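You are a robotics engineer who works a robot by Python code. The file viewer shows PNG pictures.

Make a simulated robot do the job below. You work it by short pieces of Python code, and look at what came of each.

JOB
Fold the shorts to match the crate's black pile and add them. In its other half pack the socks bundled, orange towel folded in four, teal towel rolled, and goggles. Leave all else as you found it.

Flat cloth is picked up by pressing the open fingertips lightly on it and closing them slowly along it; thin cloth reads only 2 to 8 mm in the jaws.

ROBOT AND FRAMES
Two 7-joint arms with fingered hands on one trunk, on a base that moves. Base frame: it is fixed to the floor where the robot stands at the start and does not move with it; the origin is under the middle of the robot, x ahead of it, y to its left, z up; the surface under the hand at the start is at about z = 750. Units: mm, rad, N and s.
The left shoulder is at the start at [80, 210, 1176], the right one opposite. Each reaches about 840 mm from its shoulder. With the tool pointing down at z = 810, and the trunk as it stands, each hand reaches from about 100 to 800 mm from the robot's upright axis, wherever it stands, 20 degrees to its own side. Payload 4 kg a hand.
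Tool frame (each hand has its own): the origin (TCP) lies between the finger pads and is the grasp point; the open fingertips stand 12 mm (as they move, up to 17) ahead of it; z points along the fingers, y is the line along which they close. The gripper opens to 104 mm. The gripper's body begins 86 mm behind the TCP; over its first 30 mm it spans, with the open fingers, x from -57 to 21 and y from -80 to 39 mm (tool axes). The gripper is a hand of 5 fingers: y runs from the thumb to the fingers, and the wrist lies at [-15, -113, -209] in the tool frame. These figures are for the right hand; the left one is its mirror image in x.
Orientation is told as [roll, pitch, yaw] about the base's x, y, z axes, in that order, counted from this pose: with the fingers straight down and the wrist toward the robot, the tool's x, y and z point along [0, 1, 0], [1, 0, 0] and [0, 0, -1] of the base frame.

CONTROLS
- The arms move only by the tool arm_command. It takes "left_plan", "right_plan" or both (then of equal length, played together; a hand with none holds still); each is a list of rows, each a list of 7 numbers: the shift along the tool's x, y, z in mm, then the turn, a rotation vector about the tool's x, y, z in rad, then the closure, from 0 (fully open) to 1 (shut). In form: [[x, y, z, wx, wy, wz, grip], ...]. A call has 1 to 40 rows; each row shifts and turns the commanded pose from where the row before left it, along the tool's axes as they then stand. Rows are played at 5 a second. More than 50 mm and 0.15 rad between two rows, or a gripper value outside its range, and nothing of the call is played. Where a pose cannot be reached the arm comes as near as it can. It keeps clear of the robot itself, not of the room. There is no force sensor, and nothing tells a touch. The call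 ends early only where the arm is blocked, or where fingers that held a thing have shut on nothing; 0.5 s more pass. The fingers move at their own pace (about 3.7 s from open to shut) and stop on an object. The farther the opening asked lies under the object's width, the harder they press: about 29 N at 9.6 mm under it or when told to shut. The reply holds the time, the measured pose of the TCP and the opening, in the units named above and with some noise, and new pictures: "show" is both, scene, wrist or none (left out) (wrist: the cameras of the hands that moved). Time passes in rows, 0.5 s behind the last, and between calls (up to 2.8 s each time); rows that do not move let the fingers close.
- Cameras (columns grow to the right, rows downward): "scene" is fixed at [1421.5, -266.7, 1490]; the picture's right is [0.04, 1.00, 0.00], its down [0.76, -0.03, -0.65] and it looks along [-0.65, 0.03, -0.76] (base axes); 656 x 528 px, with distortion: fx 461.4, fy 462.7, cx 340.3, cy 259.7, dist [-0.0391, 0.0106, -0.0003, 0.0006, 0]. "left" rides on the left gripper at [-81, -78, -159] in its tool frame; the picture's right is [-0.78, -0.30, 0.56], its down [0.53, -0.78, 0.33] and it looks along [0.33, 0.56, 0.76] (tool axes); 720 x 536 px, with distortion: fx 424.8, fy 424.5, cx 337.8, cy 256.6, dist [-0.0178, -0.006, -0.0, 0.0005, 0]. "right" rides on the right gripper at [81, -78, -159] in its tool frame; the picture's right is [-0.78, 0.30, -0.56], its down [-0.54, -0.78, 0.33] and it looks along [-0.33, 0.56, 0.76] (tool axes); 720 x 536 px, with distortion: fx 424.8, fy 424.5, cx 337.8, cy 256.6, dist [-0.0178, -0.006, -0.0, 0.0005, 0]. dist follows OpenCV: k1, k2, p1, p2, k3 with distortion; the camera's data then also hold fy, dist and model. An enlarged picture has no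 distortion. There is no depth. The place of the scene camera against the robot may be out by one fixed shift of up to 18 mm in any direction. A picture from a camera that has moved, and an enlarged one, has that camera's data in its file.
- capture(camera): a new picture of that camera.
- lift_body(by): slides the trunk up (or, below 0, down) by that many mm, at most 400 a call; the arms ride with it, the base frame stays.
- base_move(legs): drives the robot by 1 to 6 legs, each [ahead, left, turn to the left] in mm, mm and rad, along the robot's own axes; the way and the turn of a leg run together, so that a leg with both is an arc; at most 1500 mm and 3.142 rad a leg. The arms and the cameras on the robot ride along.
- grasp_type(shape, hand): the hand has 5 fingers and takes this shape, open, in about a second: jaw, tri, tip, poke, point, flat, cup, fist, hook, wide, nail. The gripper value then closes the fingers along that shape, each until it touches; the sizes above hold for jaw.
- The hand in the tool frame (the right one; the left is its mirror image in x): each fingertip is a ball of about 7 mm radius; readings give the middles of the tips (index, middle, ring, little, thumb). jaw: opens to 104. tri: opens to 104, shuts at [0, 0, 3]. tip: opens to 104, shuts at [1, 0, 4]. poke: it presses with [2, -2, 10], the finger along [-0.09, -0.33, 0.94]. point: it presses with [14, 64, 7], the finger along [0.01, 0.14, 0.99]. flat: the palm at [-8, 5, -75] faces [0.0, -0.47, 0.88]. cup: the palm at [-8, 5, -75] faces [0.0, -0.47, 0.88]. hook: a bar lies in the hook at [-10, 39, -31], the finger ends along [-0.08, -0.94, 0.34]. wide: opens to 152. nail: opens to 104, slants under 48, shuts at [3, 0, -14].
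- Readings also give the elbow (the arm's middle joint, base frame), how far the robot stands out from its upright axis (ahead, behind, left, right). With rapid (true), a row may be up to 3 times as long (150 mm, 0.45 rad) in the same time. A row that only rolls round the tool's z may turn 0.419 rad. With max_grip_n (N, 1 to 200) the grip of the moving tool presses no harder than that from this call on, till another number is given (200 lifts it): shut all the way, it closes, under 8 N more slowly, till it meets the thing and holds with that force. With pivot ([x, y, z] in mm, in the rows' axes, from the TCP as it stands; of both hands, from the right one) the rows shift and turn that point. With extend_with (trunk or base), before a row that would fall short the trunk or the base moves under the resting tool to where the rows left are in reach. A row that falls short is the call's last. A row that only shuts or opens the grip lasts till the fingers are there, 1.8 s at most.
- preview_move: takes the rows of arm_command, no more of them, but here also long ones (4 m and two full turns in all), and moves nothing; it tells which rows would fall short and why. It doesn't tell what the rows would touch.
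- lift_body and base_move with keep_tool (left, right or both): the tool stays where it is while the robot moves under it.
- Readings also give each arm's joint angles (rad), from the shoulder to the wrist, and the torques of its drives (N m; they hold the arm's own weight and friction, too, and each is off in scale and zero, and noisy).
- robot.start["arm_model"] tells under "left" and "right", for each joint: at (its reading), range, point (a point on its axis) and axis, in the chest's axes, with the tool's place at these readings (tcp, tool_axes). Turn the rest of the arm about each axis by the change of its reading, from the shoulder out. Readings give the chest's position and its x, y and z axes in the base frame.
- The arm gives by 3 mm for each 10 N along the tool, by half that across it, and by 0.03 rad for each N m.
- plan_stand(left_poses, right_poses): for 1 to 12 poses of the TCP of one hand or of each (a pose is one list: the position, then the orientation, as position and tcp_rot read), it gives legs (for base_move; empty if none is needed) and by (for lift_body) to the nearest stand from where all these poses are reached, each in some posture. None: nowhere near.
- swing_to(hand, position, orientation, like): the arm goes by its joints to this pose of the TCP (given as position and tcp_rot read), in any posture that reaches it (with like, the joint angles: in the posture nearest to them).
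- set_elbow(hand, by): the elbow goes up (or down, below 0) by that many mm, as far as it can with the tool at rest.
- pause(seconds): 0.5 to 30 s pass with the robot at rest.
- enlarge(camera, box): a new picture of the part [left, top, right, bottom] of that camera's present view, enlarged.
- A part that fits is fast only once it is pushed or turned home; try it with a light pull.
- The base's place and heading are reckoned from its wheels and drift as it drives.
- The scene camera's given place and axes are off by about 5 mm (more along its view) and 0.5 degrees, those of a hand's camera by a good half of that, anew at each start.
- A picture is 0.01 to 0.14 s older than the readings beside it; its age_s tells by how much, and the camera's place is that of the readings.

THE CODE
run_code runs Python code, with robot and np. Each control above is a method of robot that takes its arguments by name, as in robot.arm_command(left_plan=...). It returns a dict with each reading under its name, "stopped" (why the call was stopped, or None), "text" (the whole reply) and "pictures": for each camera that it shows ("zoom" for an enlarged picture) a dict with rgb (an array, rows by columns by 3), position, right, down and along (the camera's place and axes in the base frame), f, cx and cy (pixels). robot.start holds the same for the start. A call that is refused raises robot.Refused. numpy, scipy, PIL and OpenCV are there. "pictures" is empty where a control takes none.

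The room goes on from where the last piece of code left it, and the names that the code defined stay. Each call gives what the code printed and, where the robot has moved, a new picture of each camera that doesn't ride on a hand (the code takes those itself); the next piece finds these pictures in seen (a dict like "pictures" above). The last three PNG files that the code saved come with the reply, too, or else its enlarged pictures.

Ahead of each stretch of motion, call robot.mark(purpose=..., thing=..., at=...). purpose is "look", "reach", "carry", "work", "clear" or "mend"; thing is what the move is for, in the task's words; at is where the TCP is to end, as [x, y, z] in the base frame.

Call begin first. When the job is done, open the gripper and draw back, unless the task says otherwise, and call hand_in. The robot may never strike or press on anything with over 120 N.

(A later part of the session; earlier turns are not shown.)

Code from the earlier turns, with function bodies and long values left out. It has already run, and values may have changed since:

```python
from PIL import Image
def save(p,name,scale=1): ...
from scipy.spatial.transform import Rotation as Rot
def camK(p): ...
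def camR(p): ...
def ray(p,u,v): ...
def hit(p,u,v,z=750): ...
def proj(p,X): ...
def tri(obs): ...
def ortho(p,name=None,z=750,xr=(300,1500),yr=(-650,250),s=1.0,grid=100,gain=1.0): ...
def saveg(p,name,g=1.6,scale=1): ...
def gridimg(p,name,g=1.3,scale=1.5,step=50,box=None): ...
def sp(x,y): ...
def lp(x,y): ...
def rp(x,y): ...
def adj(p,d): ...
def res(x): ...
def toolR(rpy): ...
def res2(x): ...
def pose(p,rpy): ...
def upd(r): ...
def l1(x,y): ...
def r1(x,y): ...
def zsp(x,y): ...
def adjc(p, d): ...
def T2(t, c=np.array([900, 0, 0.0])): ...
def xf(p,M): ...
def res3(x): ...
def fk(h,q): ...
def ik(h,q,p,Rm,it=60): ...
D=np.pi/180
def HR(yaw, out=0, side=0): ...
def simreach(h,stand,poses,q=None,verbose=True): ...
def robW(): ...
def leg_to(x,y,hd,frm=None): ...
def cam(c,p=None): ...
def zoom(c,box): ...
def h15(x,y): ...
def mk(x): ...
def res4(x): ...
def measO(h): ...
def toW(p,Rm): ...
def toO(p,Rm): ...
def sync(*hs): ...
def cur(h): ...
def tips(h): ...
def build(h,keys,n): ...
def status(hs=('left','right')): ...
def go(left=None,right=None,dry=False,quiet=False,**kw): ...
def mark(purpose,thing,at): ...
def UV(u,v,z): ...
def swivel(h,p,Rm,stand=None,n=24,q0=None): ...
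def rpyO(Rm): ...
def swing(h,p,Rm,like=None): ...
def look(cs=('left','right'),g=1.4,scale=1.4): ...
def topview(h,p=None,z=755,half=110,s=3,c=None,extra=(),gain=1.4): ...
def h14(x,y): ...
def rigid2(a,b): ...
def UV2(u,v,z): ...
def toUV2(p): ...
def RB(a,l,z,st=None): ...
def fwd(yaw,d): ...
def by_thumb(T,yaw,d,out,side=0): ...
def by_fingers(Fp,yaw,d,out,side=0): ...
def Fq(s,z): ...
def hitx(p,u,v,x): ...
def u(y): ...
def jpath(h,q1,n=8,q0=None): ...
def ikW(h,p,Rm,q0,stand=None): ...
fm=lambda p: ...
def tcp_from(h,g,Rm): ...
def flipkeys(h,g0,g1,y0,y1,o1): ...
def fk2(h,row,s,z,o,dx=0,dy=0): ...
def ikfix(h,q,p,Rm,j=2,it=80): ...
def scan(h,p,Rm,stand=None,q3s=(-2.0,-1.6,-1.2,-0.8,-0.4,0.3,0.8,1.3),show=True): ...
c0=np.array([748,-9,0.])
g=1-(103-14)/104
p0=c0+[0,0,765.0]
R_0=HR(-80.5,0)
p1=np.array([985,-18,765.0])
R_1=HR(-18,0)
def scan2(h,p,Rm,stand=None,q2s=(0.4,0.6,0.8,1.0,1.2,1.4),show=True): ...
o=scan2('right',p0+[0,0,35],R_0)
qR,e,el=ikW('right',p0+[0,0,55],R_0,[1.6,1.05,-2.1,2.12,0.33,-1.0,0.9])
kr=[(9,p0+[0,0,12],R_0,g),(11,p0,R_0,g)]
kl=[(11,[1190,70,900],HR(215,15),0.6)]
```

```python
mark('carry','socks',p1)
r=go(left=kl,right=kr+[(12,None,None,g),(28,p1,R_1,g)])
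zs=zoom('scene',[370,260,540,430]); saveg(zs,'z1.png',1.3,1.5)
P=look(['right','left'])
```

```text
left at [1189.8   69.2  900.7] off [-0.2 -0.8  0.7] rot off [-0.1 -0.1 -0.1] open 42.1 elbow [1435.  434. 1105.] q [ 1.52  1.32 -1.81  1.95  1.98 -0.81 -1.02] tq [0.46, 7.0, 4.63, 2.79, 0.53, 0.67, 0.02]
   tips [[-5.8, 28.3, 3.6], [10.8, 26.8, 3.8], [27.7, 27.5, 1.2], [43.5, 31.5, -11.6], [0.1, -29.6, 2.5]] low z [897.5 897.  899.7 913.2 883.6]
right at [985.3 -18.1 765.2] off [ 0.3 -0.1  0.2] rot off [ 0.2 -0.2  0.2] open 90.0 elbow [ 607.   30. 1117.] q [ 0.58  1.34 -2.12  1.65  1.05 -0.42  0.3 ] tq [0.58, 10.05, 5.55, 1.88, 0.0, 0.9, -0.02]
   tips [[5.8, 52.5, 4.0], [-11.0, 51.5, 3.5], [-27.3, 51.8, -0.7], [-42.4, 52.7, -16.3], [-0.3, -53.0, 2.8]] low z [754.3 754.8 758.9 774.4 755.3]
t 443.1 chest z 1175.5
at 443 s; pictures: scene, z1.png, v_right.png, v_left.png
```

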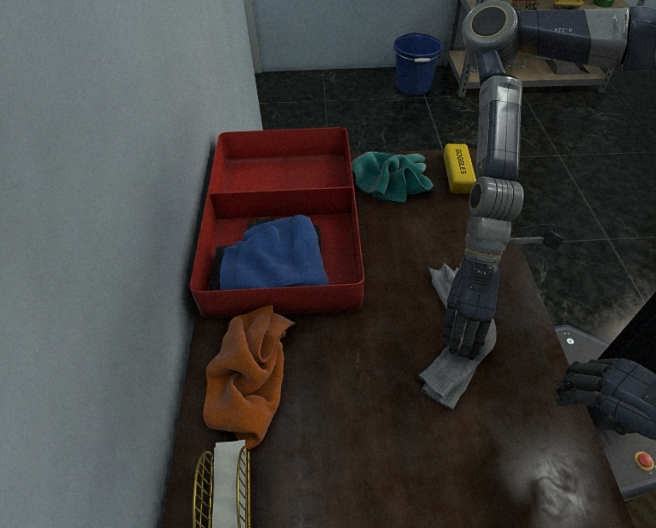

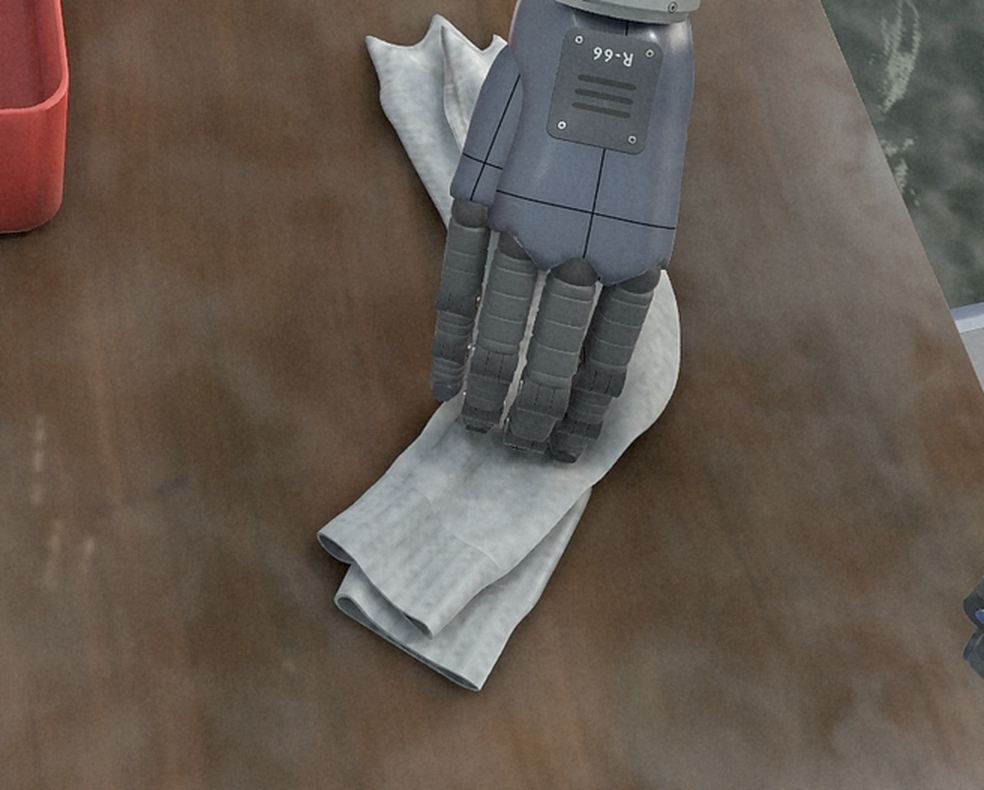

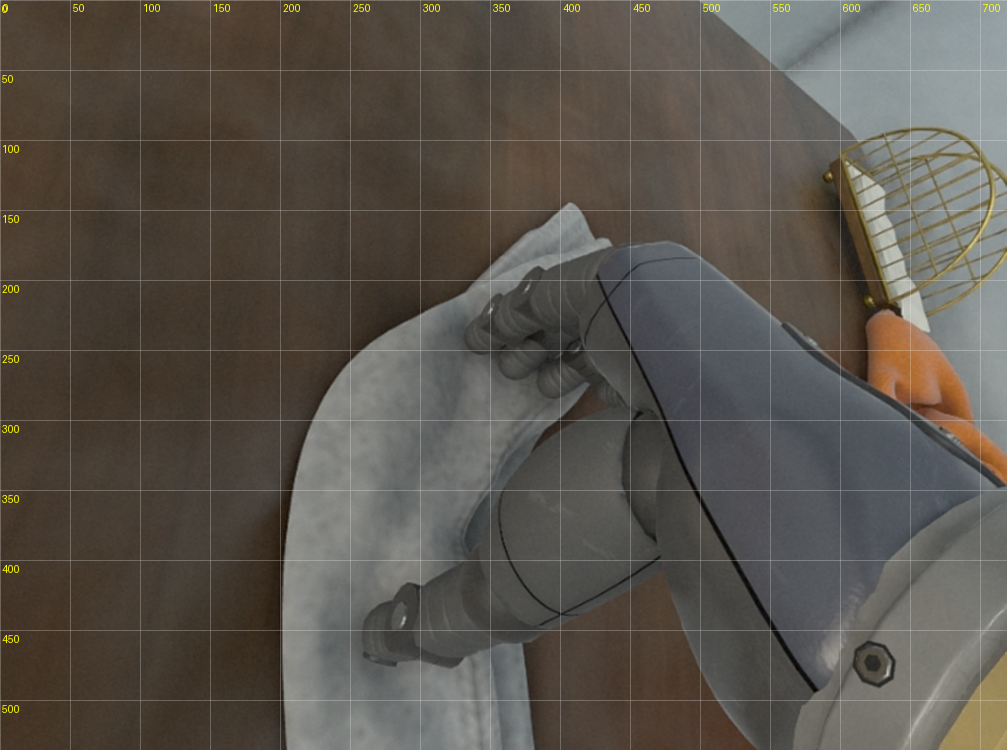

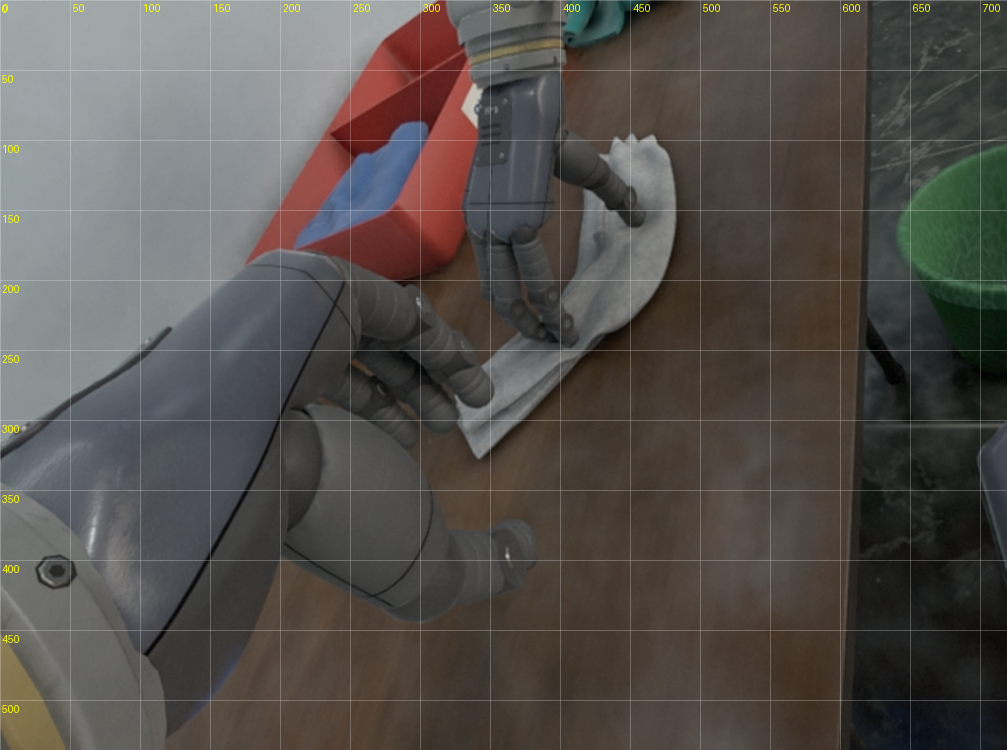

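```python
yawF=24.5
End=np.array([844,-42,0.])
def lft(y): return u(y+90)
Pin=End+42*u(yawF)+6*lft(yawF)+[0,0,761]
k=by_fingers(Pin,yawF,74,3)
mark('reach','socks',k[0])
p,Rm=cur('right')
kr=[(3,p+[-3,0,28],None,None),(9,k[0]+[20,5,42],HR(12,3),k[2]),(13,k[0]+[0,0,22],k[1],k[2])]
go(right=kr,dry=True); r=go(right=kr)
Image.fromarray(topview('right',half=80,s=5,z=757)).save('o1.png')
P=look(['right','left'])
```

```text
right max step 26.5 rot 0.088
every row is in reach
right fingertips at the last pose, as now bent (base frame): [[916.0, -2.0, 784.0], [923.0, -17.0, 784.0], [930.0, -31.0, 788.0], [937.0, -46.0, 804.0], [825.0, -54.0, 779.0]]
right model: max err 0.3 lowest elbow [ 533.   91. 1096.] last elbow [ 533.   91. 1096.] q [ 0.91  1.27 -1.92  1.37  2.1  -1.07 -1.58]
right at [846.2 -34.6 784.9] off [ 0.3 -0.1 -0.2] rot off [ 0.3 -0.3 -0.1] open 59.7 elbow [ 530.   93. 1091.] q [ 0.92  1.27 -1.9   1.39  2.08 -1.08 -1.57] tq [0.26, 10.5, 6.63, 2.35, 0.64, -0.07, 0.03]
   tips [[5.7, 37.0, 4.4], [-10.6, 37.9, 3.5], [-27.2, 37.8, 1.0], [-42.9, 40.6, -12.1], [0.2, -37.7, 2.7]] low z [775.7 776.6 779.1 792.3 773. ]
t 446.7 chest z 1174.9
at 447 s; pictures: scene, o1.png, v_right.png, v_left.png
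```

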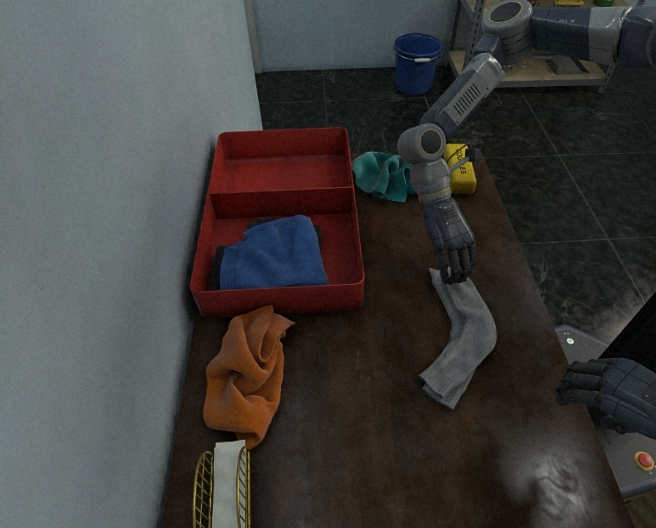

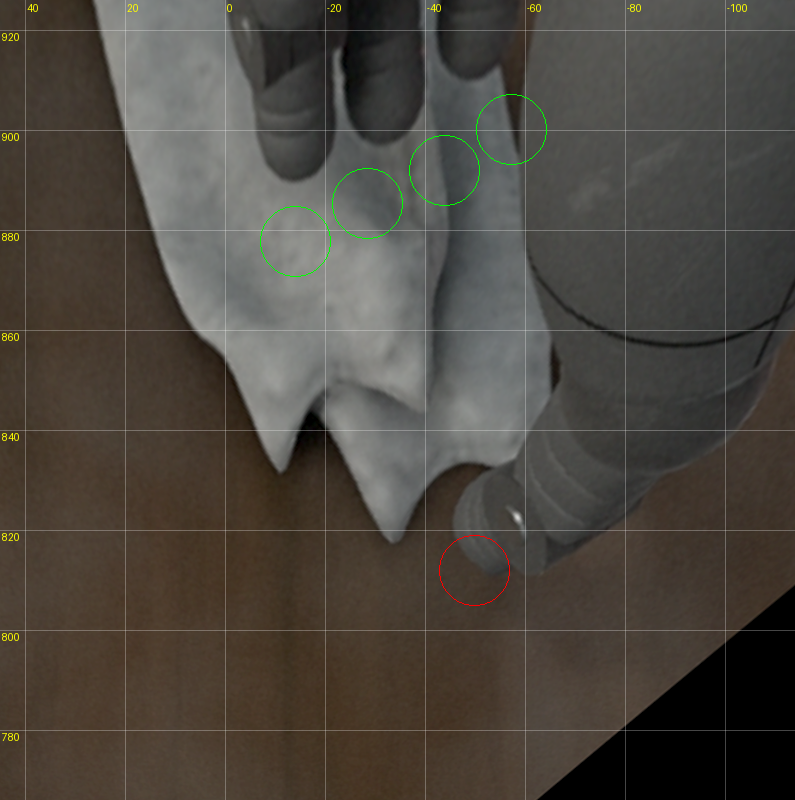

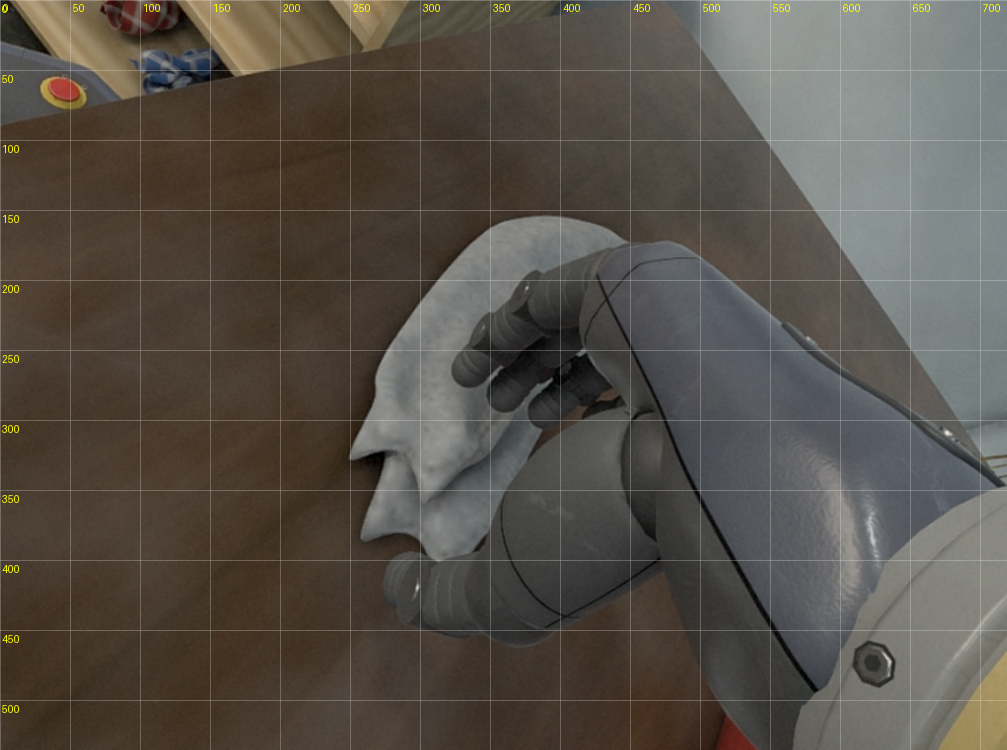

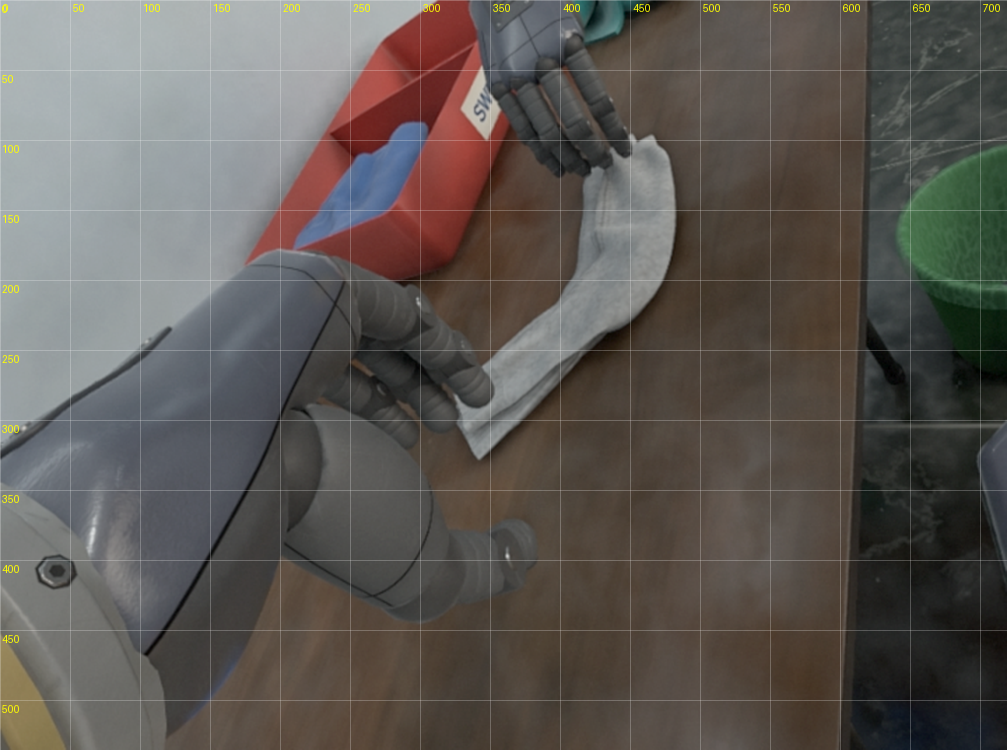

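```python
yawF=15
Pin=np.array([877,-25,761.5])
def fo(F,d,dh,yaw):  # thumb dh above the fingers
    return by_fingers(F,yaw,d,-np.degrees(np.arcsin(dh/d)))
mark('work','socks',Pin)
kr=[(3,*fo(Pin+[0,0,6],72,-4,yawF)),(5,*fo(Pin,68,-4.5,yawF)),(8,*fo(Pin,55,-4.5,yawF)),(11,*fo(Pin,50,5,yawF)),(13,*fo(Pin,42,7,yawF))]
go(right=kr,dry=True); r=go(right=kr)
a=zoom('right',[180,180,460,390]); saveg(a,'z1.png',1.5,1.3)
b=zoom('left',[380,50,540,170]); saveg(b,'z2.png',1.5,1.3)
```

```text
right max step 6.4 rot 0.061
every row is in reach
right fingertips at the last pose, as now bent (base frame): [[916.0, -10.0, 759.0], [921.0, -26.0, 759.0], [927.0, -41.0, 763.0], [935.0, -55.0, 774.0], [847.0, -37.0, 772.0]]
right model: max err 0.3 lowest elbow [ 524.  109. 1075.] last elbow [ 551.   64. 1129.] q [ 0.8   1.38 -2.05  1.52  1.87 -0.82 -1.12]
right at [858.  -30.4 769.3] off [ 0.4 -0.2  0.4] rot off [0.2 0.1 0. ] open 24.3 elbow [ 550.   63. 1132.] q [ 0.8   1.39 -2.05  1.53  1.87 -0.81 -1.12] tq [0.79, 9.96, 6.41, 1.6, 0.36, 0.36, -0.02]
   tips [[5.9, 13.6, 2.1], [-11.1, 18.4, 2.7], [-27.0, 16.9, 0.0], [-43.1, 19.0, -12.1], [1.1, -7.2, -0.5]] low z [758.  756.5 759.4 770.9 764. ]
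t 449.8 chest z 1176.3
at 450 s; pictures: scene, z1.png, z2.png
```

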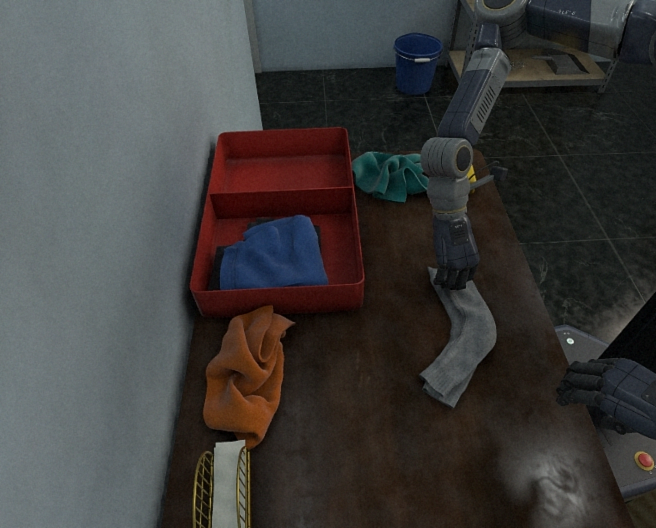

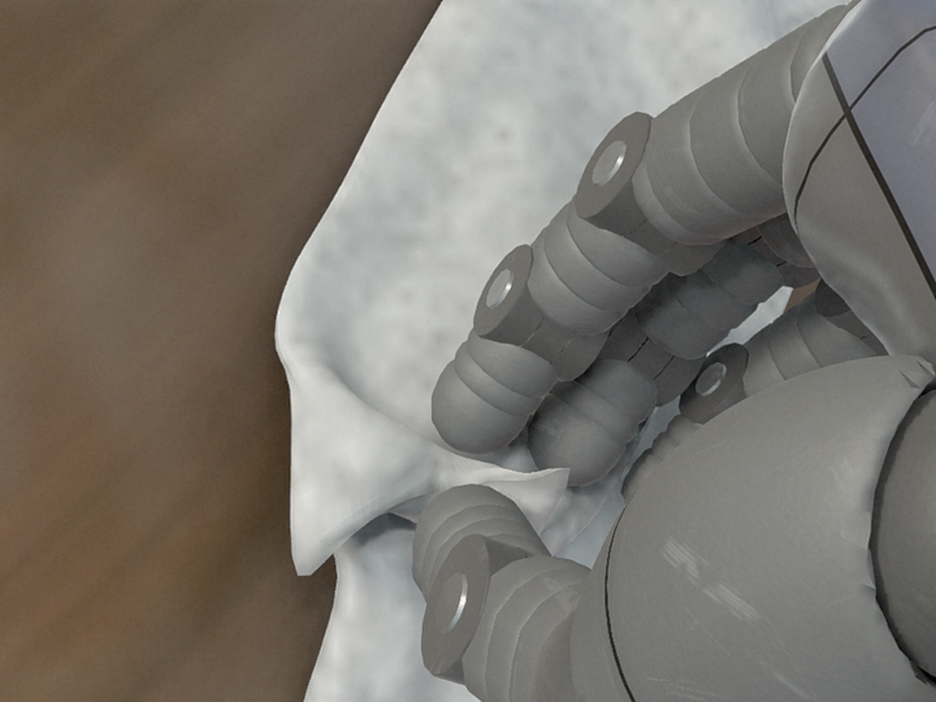

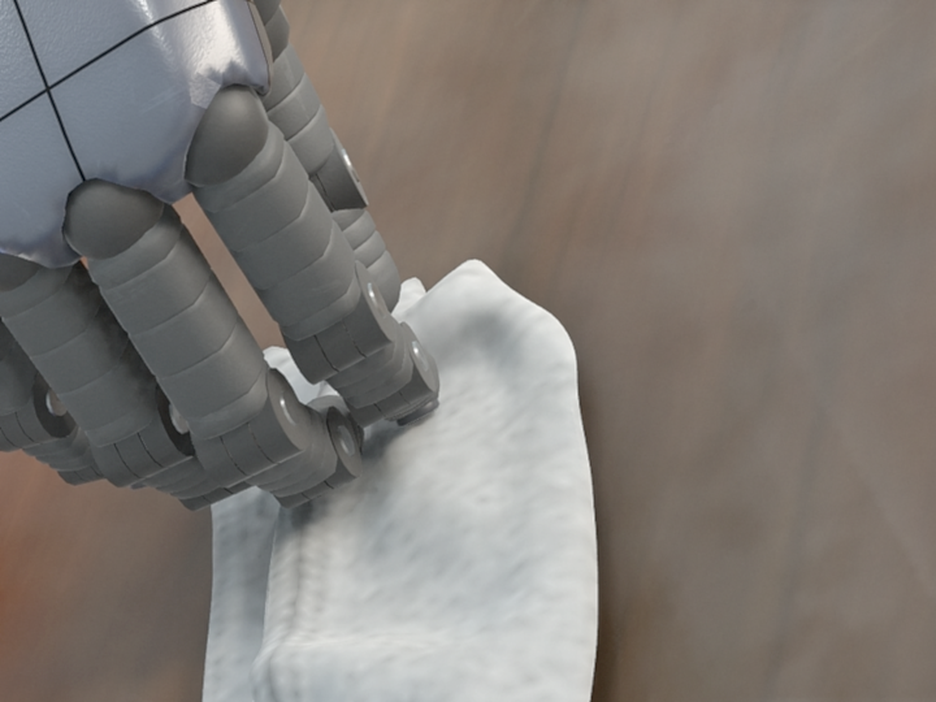

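```python
Pin=np.array([879,-24.5,761.0])
kr=[(4,*fo(Pin,52,4,yawF)),(6,*fo(Pin,52,-4.5,yawF)),(10,*fo(Pin,32,-3.5,yawF)),(13,*fo(Pin+[0,0,1],16,-1.5,yawF)),(15,None,None,1)]
r=go(right=kr,max_grip_n=14)
a=zoom('right',[180,180,460,390]); saveg(a,'z1.png',1.5,1.3)
b=zoom('scene',[410,240,510,320]); saveg(b,'z2.png',1.5,1.3)
```

```text
right at [870.9 -26.6 766.1] off [0.  0.1 0.9] rot off [ 0.1 -0.1 -0. ] open 0.0 elbow [ 529.  101. 1076.] q [ 0.94  1.2  -1.95  1.43  2.05 -0.9  -1.45] tq [0.34, 9.2, 5.6, 2.48, 0.32, 0.22, -0.01]
   tips [[8.1, 5.1, 5.4], [-12.3, 2.7, 4.3], [-26.9, 0.0, 0.6], [-43.8, 2.6, -12.1], [-0.2, -7.2, 5.6]] low z [754.2 755.1 758.4 771.3 752.8]
t 454.4 chest z 1176.5
at 455 s; pictures: scene, z1.png, z2.png
```

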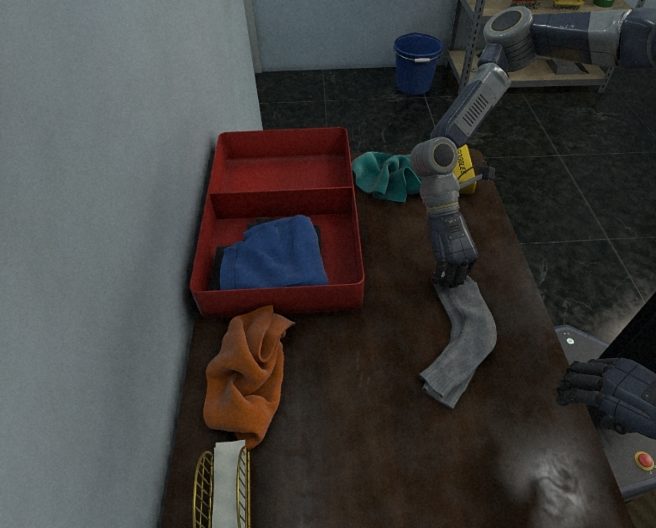

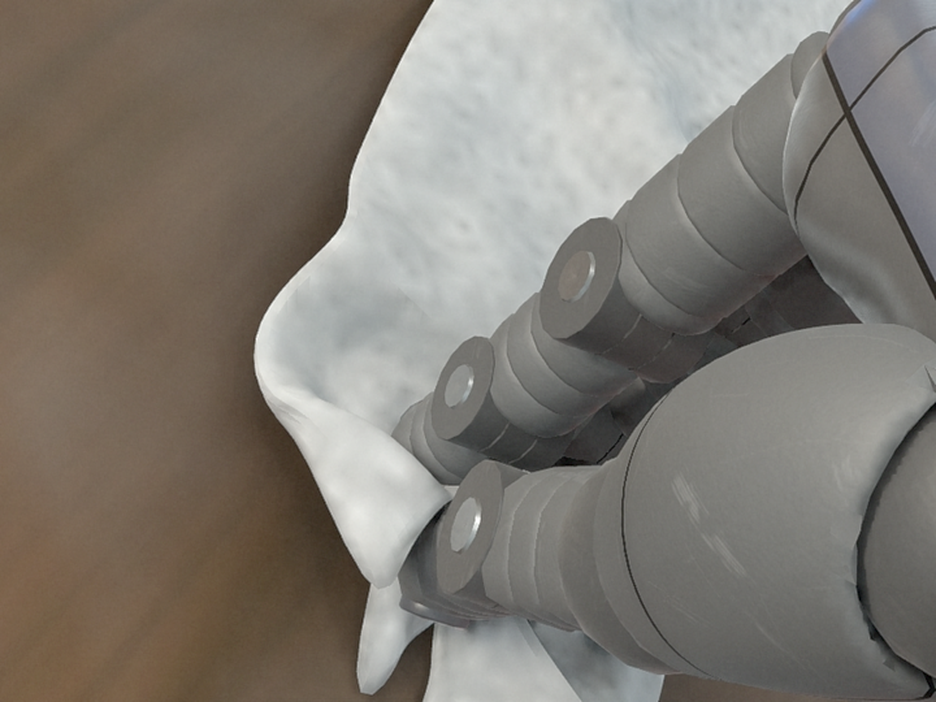

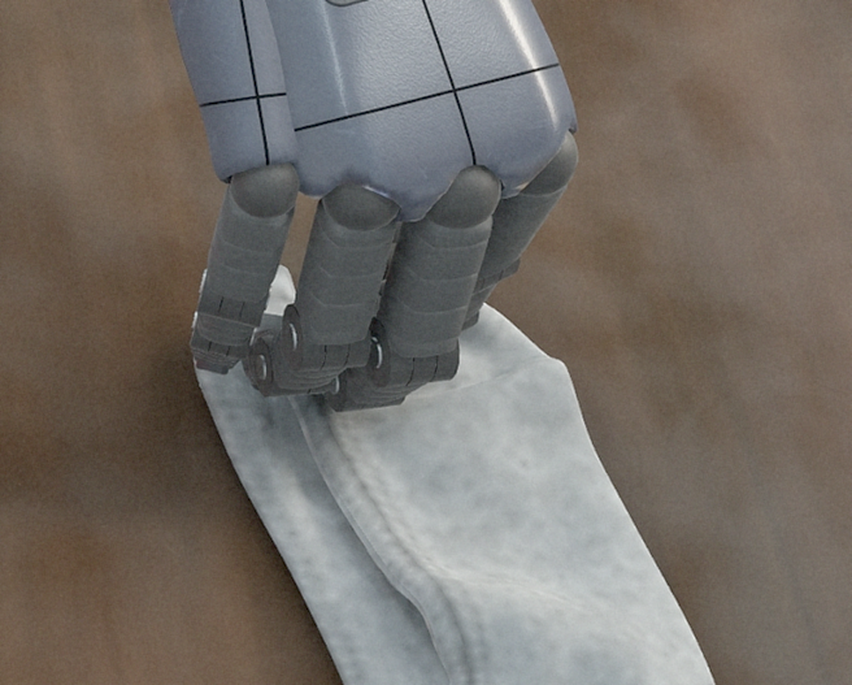

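```python
p,Rm=cur('right')
r=go(right=[(5,p+8*u(yawF)+[0,0,32],HR(yawF,-12),1)])
a=zoom('right',[160,180,460,405]); saveg(a,'z1.png',1.5,1.3)
b=zoom('scene',[410,235,510,315]); saveg(b,'z2.png',1.5,1.3)
c=zoom('left',[380,50,540,170]); saveg(c,'z3.png',1.5,1.3)
```

```text
right at [879.1 -25.5 797.8] off [ 0.4 -0.9  0.6] rot off [-0.2 -0.1 -0. ] open 0.0 elbow [ 567.   47. 1161.] q [ 0.72  1.49 -2.05  1.6   1.86 -0.8  -0.96] tq [0.17, 10.79, 5.98, 1.35, 0.2, 0.64, 0.06]
   tips [[6.7, 5.8, 5.0], [-12.3, 2.7, 4.3], [-26.9, 0.0, 0.6], [-43.8, 2.6, -12.1], [-0.2, -7.2, 5.6]] low z [784.7 786.1 790.3 802.2 786.8]
t 456.0 chest z 1175.8
at 456 s; pictures: scene, z1.png, z2.png, z3.png
```

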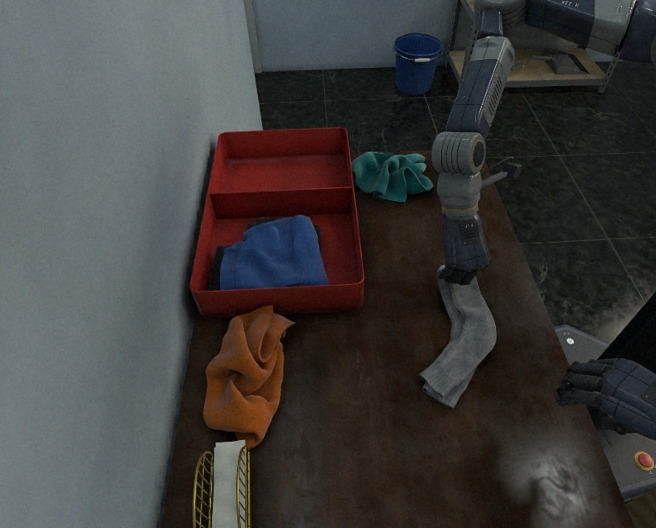

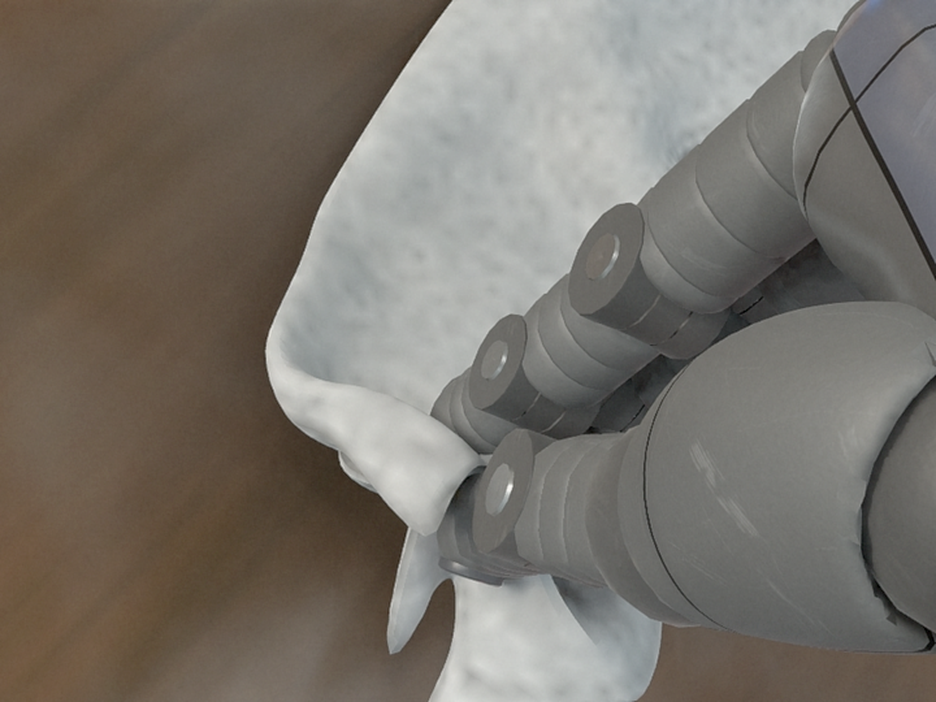

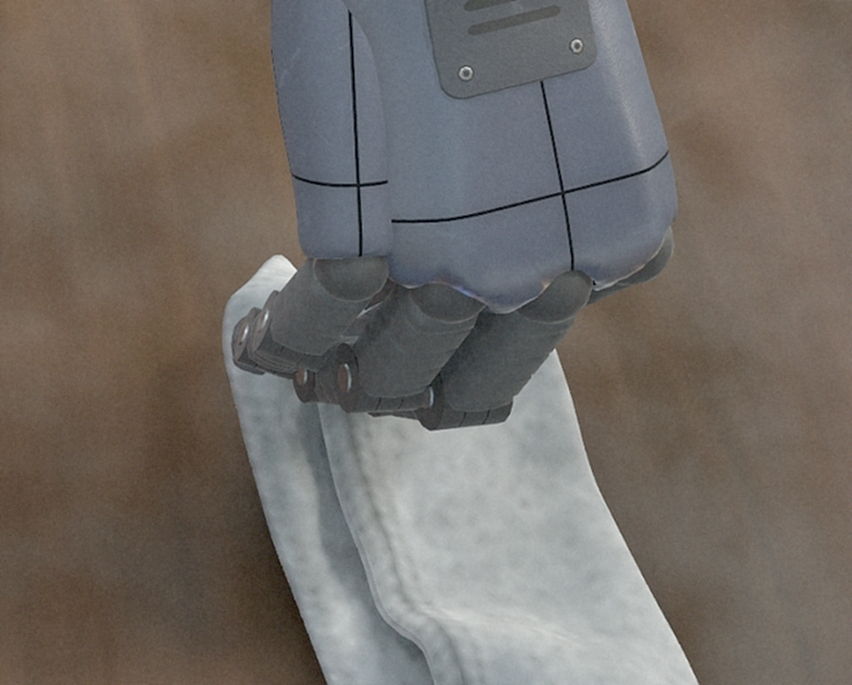

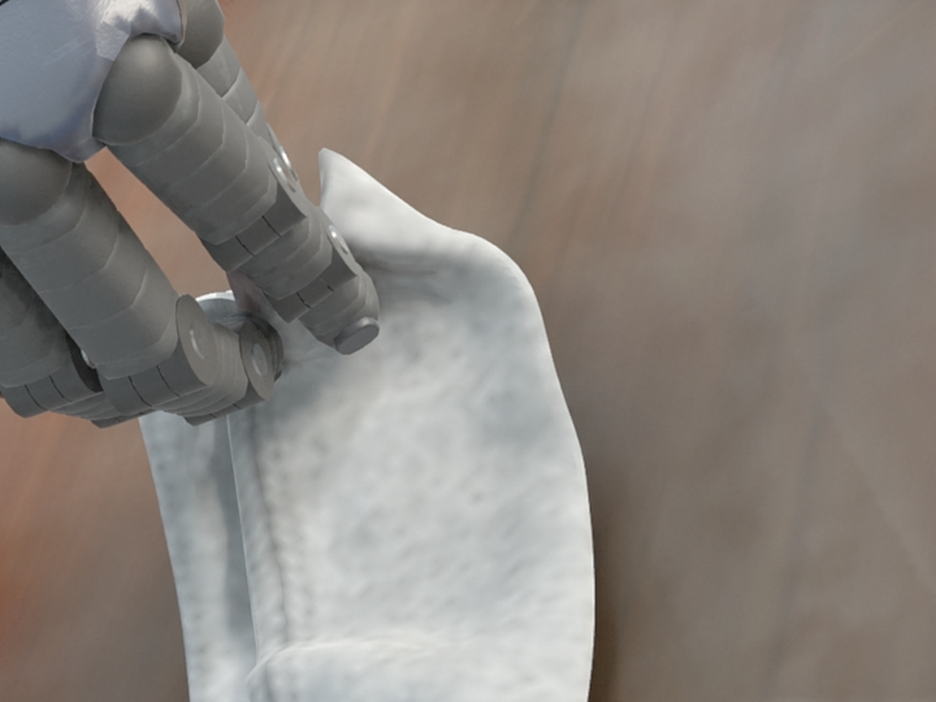

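```python
G0=np.array([871,-26.6,0.])
kr=[(6,G0+20*u(yawF)+[0,0,801],HR(yawF,-42),1),(11,G0+48*u(yawF)+[0,0,786],HR(yawF,-52),1)]
go(right=kr,dry=True)
r=go(right=kr)
def views():
    a=cam('right'); saveg(zoom('right',[110,150,470,420]),'z1.png',1.5,1.3)
    c0=cur('right')[0]; sc=cam('scene'); uv=proj(sc,np.array([c0]))[0]
    saveg(zoom('scene',[uv[0]-60,uv[1]-40,uv[0]+60,uv[1]+56]),'z2.png',1.5,1.3)
    l=cam('left'); uv=proj(l,np.array([c0]))[0]; uv=np.clip(uv,[100,75],[620,460])
    saveg(zoom('left',[uv[0]-100,uv[1]-75,uv[0]+100,uv[1]+75]),'z3.png',1.5,1.3)
views()
```

```text
right max step 8.4 rot 0.087
every row is in reach
right fingertips at the last pose, as now bent (base frame): [[940.0, -1.0, 779.0], [944.0, -20.0, 781.0], [950.0, -34.0, 785.0], [965.0, -46.0, 792.0], [935.0, -10.0, 789.0]]
right model: max err 0.3 lowest elbow [ 588.   35. 1176.] last elbow [ 7.800e+02 -1.000e+00  1.194e+03] q [-0.01  1.59 -2.27  1.36  1.67 -1.15 -0.31]
right at [917.8 -13.9 786.2] off [0.4 0.3 0.2] rot off [ 0.  -0.1  0.2] open 0.0 elbow [ 770.   -4. 1185.] q [ 0.02  1.57 -2.22  1.37  1.62 -1.18 -0.29] tq [-0.07, 11.91, 5.31, -1.24, 0.02, -0.44, -0.02]
   tips [[6.7, 5.8, 5.0], [-12.3, 2.7, 4.3], [-26.9, 0.0, 0.6], [-43.8, 2.6, -12.1], [-0.2, -7.2, 5.6]] low z [771.6 774.4 778.8 784.6 781.4]
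t 458.7 chest z 1174.8
at 459 s; pictures: scene, z1.png, z2.png, z3.png
```

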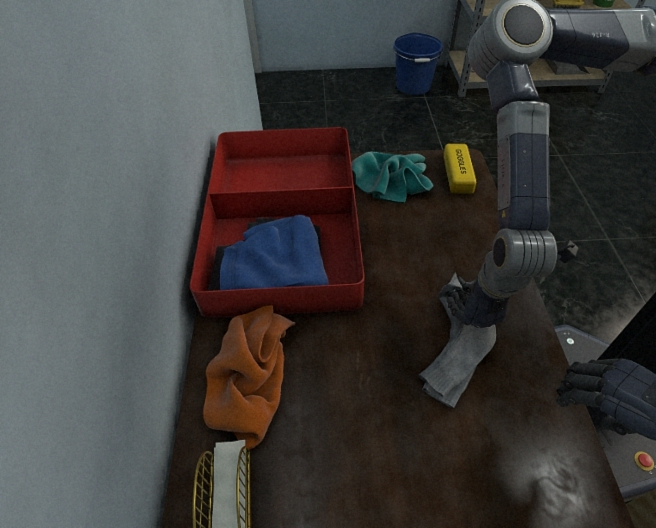

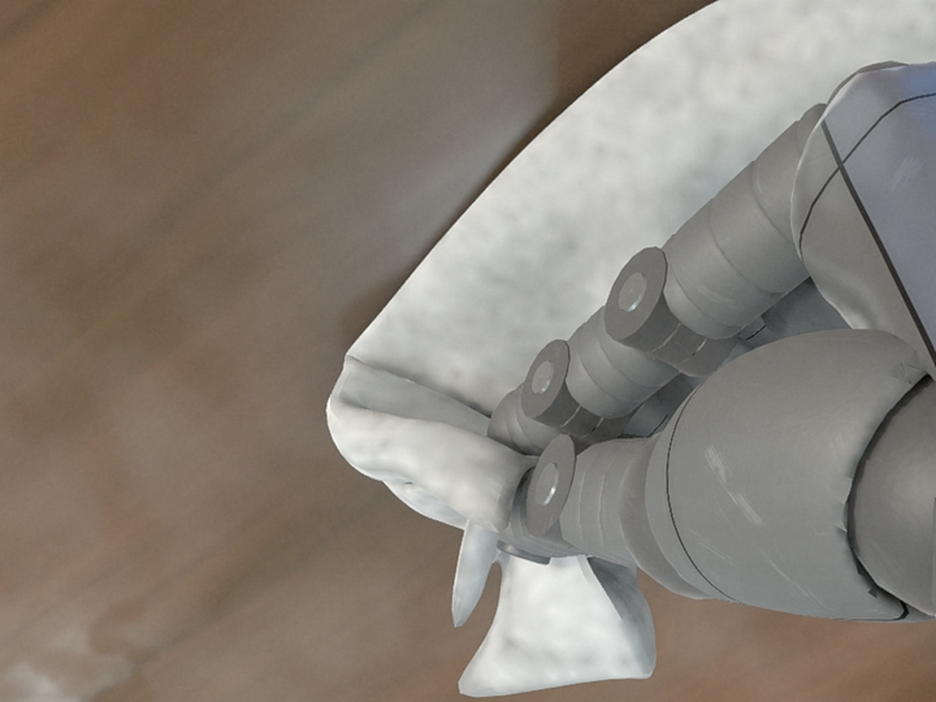

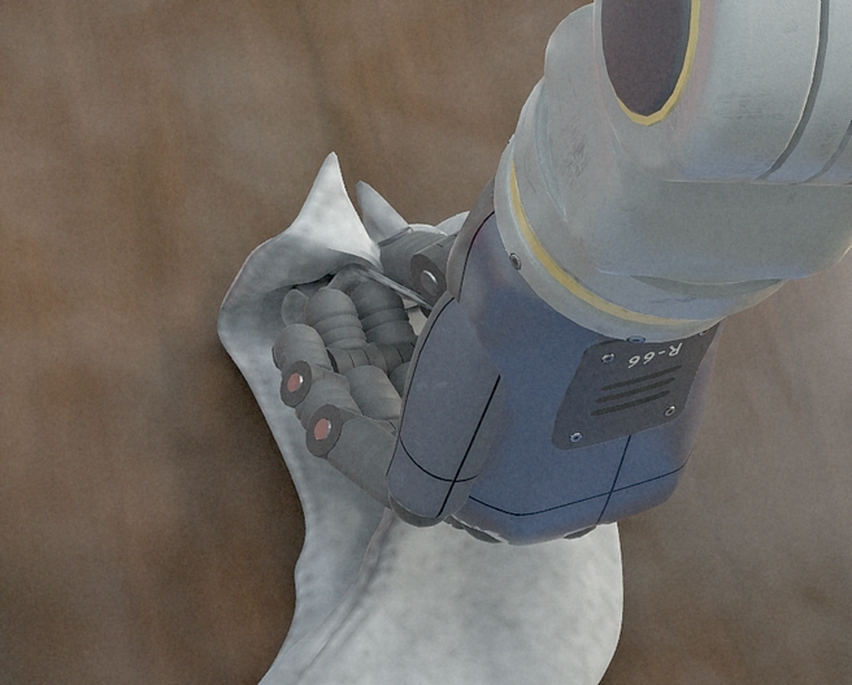

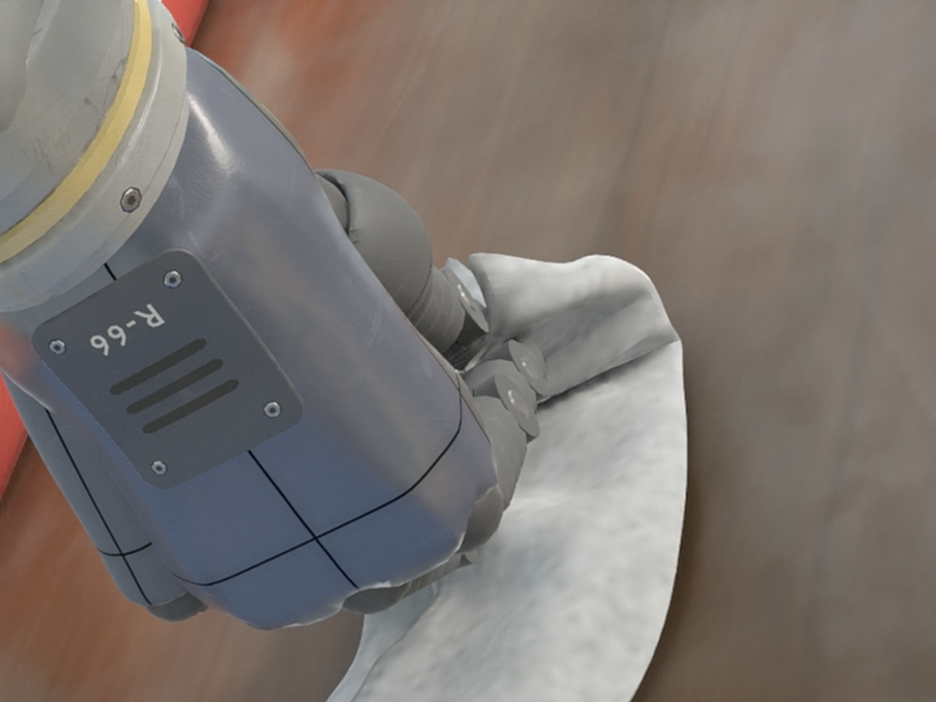

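```python
print(tips('right').round())
def S(s,z,l=0): return G0+s*u(yawF)+l*lft(yawF)+[0,0,z]
kr=[(5,*by_thumb(S(56,785),yawF,36,-34)),(10,*by_thumb(S(63,770),yawF,54,-7))]
r=go(right=kr,max_grip_n=200)
views()
```

```text
[[916.  -8. 779.]
 [919. -26. 781.]
 [924. -40. 786.]
 [940. -53. 792.]
 [909. -16. 788.]]
right at [958.   -2.7 769.8] off [-0.1  0.6  0.1] rot off [ 0.  -0.   0.3] open 40.5 elbow [ 610.   29. 1114.] q [ 0.57  1.34 -2.    1.53  1.76 -0.73 -0.84] tq [0.41, 10.49, 6.53, 2.58, 0.24, 0.76, 0.05]
   tips [[6.2, 27.7, 3.1], [-11.9, 26.8, 3.8], [-26.8, 27.1, -0.4], [-42.9, 28.9, -12.1], [-0.7, -28.0, 2.7]] low z [756.4 755.8 759.9 771.3 763.5]
t 461.7 chest z 1174.0
at 462 s; pictures: scene, z1.png, z2.png, z3.png
```

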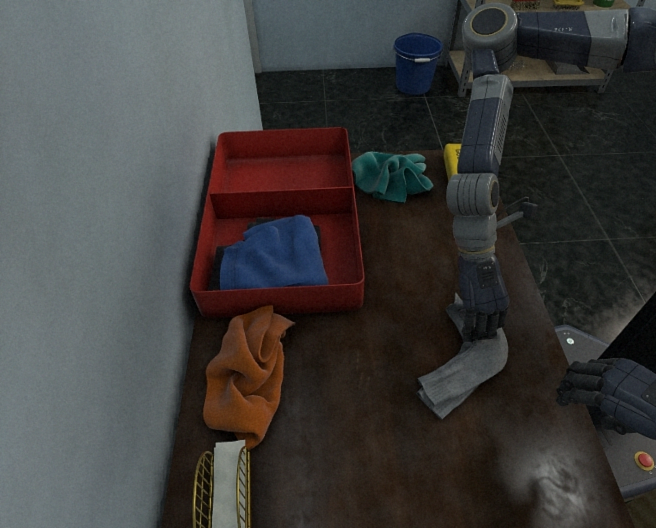

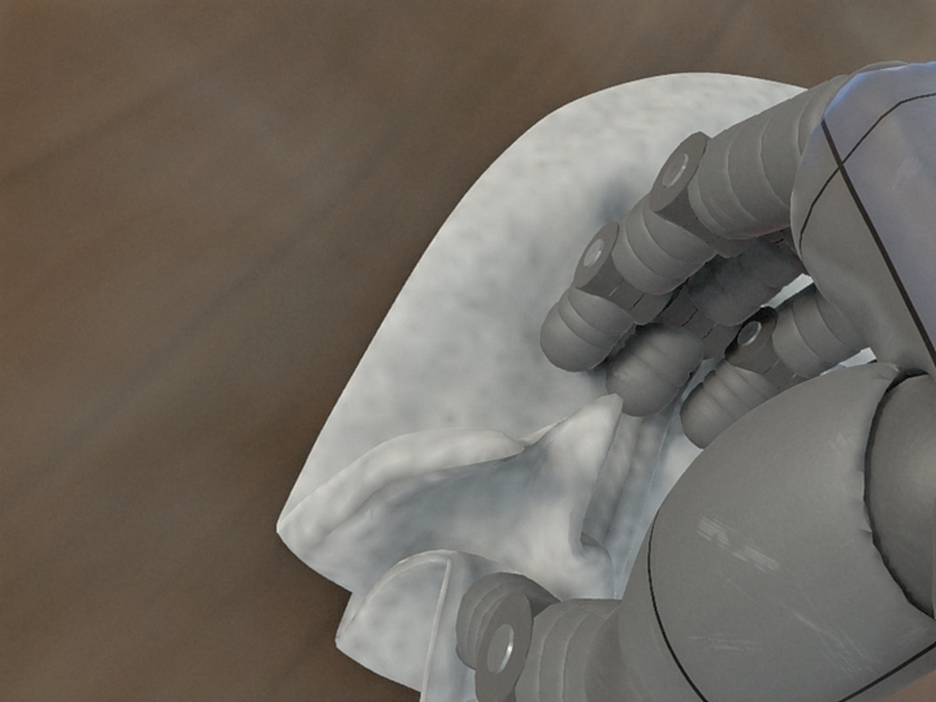

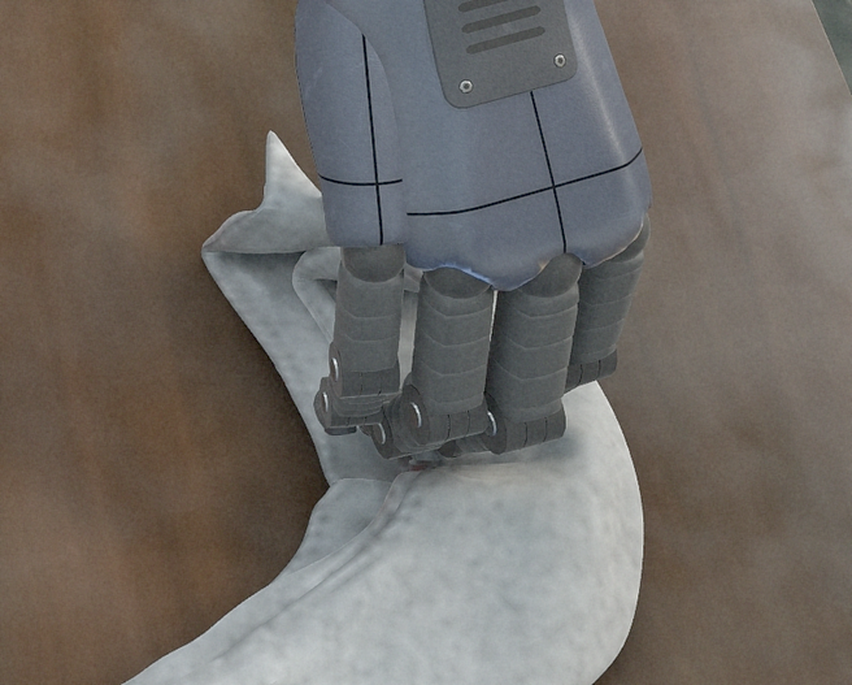

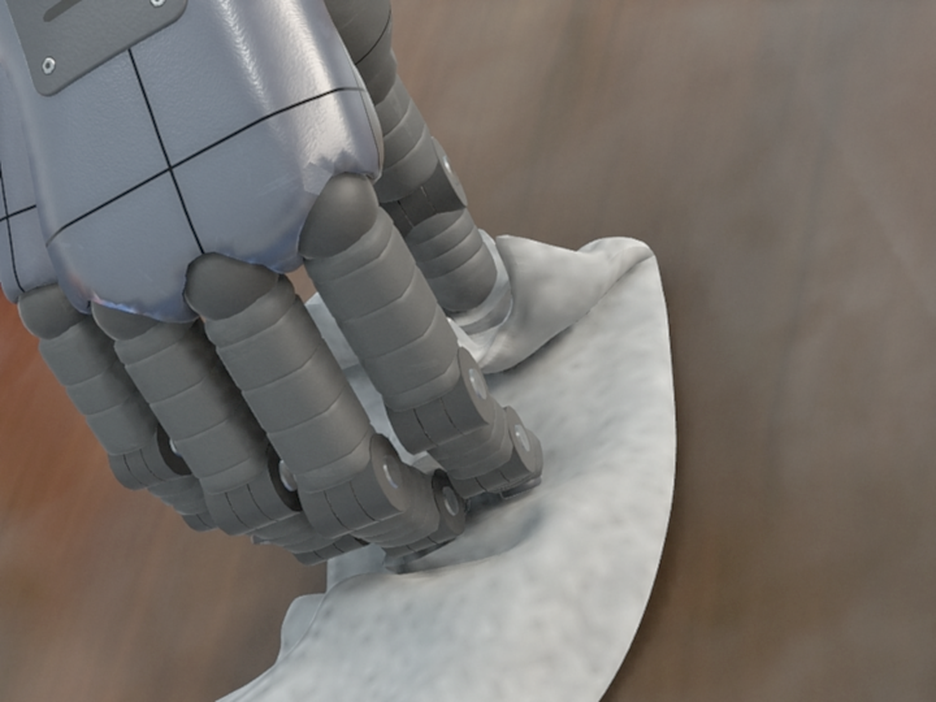

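```python
print(tips('right').round())
Image.fromarray(topview('right',half=80,s=5,z=762,c=[950,-5,0])).save('o1.png')
zs=zoom('scene',[400,270,540,430]); ortho(zs,'o2.png',z=760,xr=(880,1160),yr=(-150,70),s=3,grid=20,gain=1.3)
```

```text
[[982.  10. 763.]
 [986.  -7. 763.]
 [991. -21. 767.]
 [998. -36. 778.]
 [931. -11. 771.]]
at 462 s; pictures: o1.png, o2.png
```

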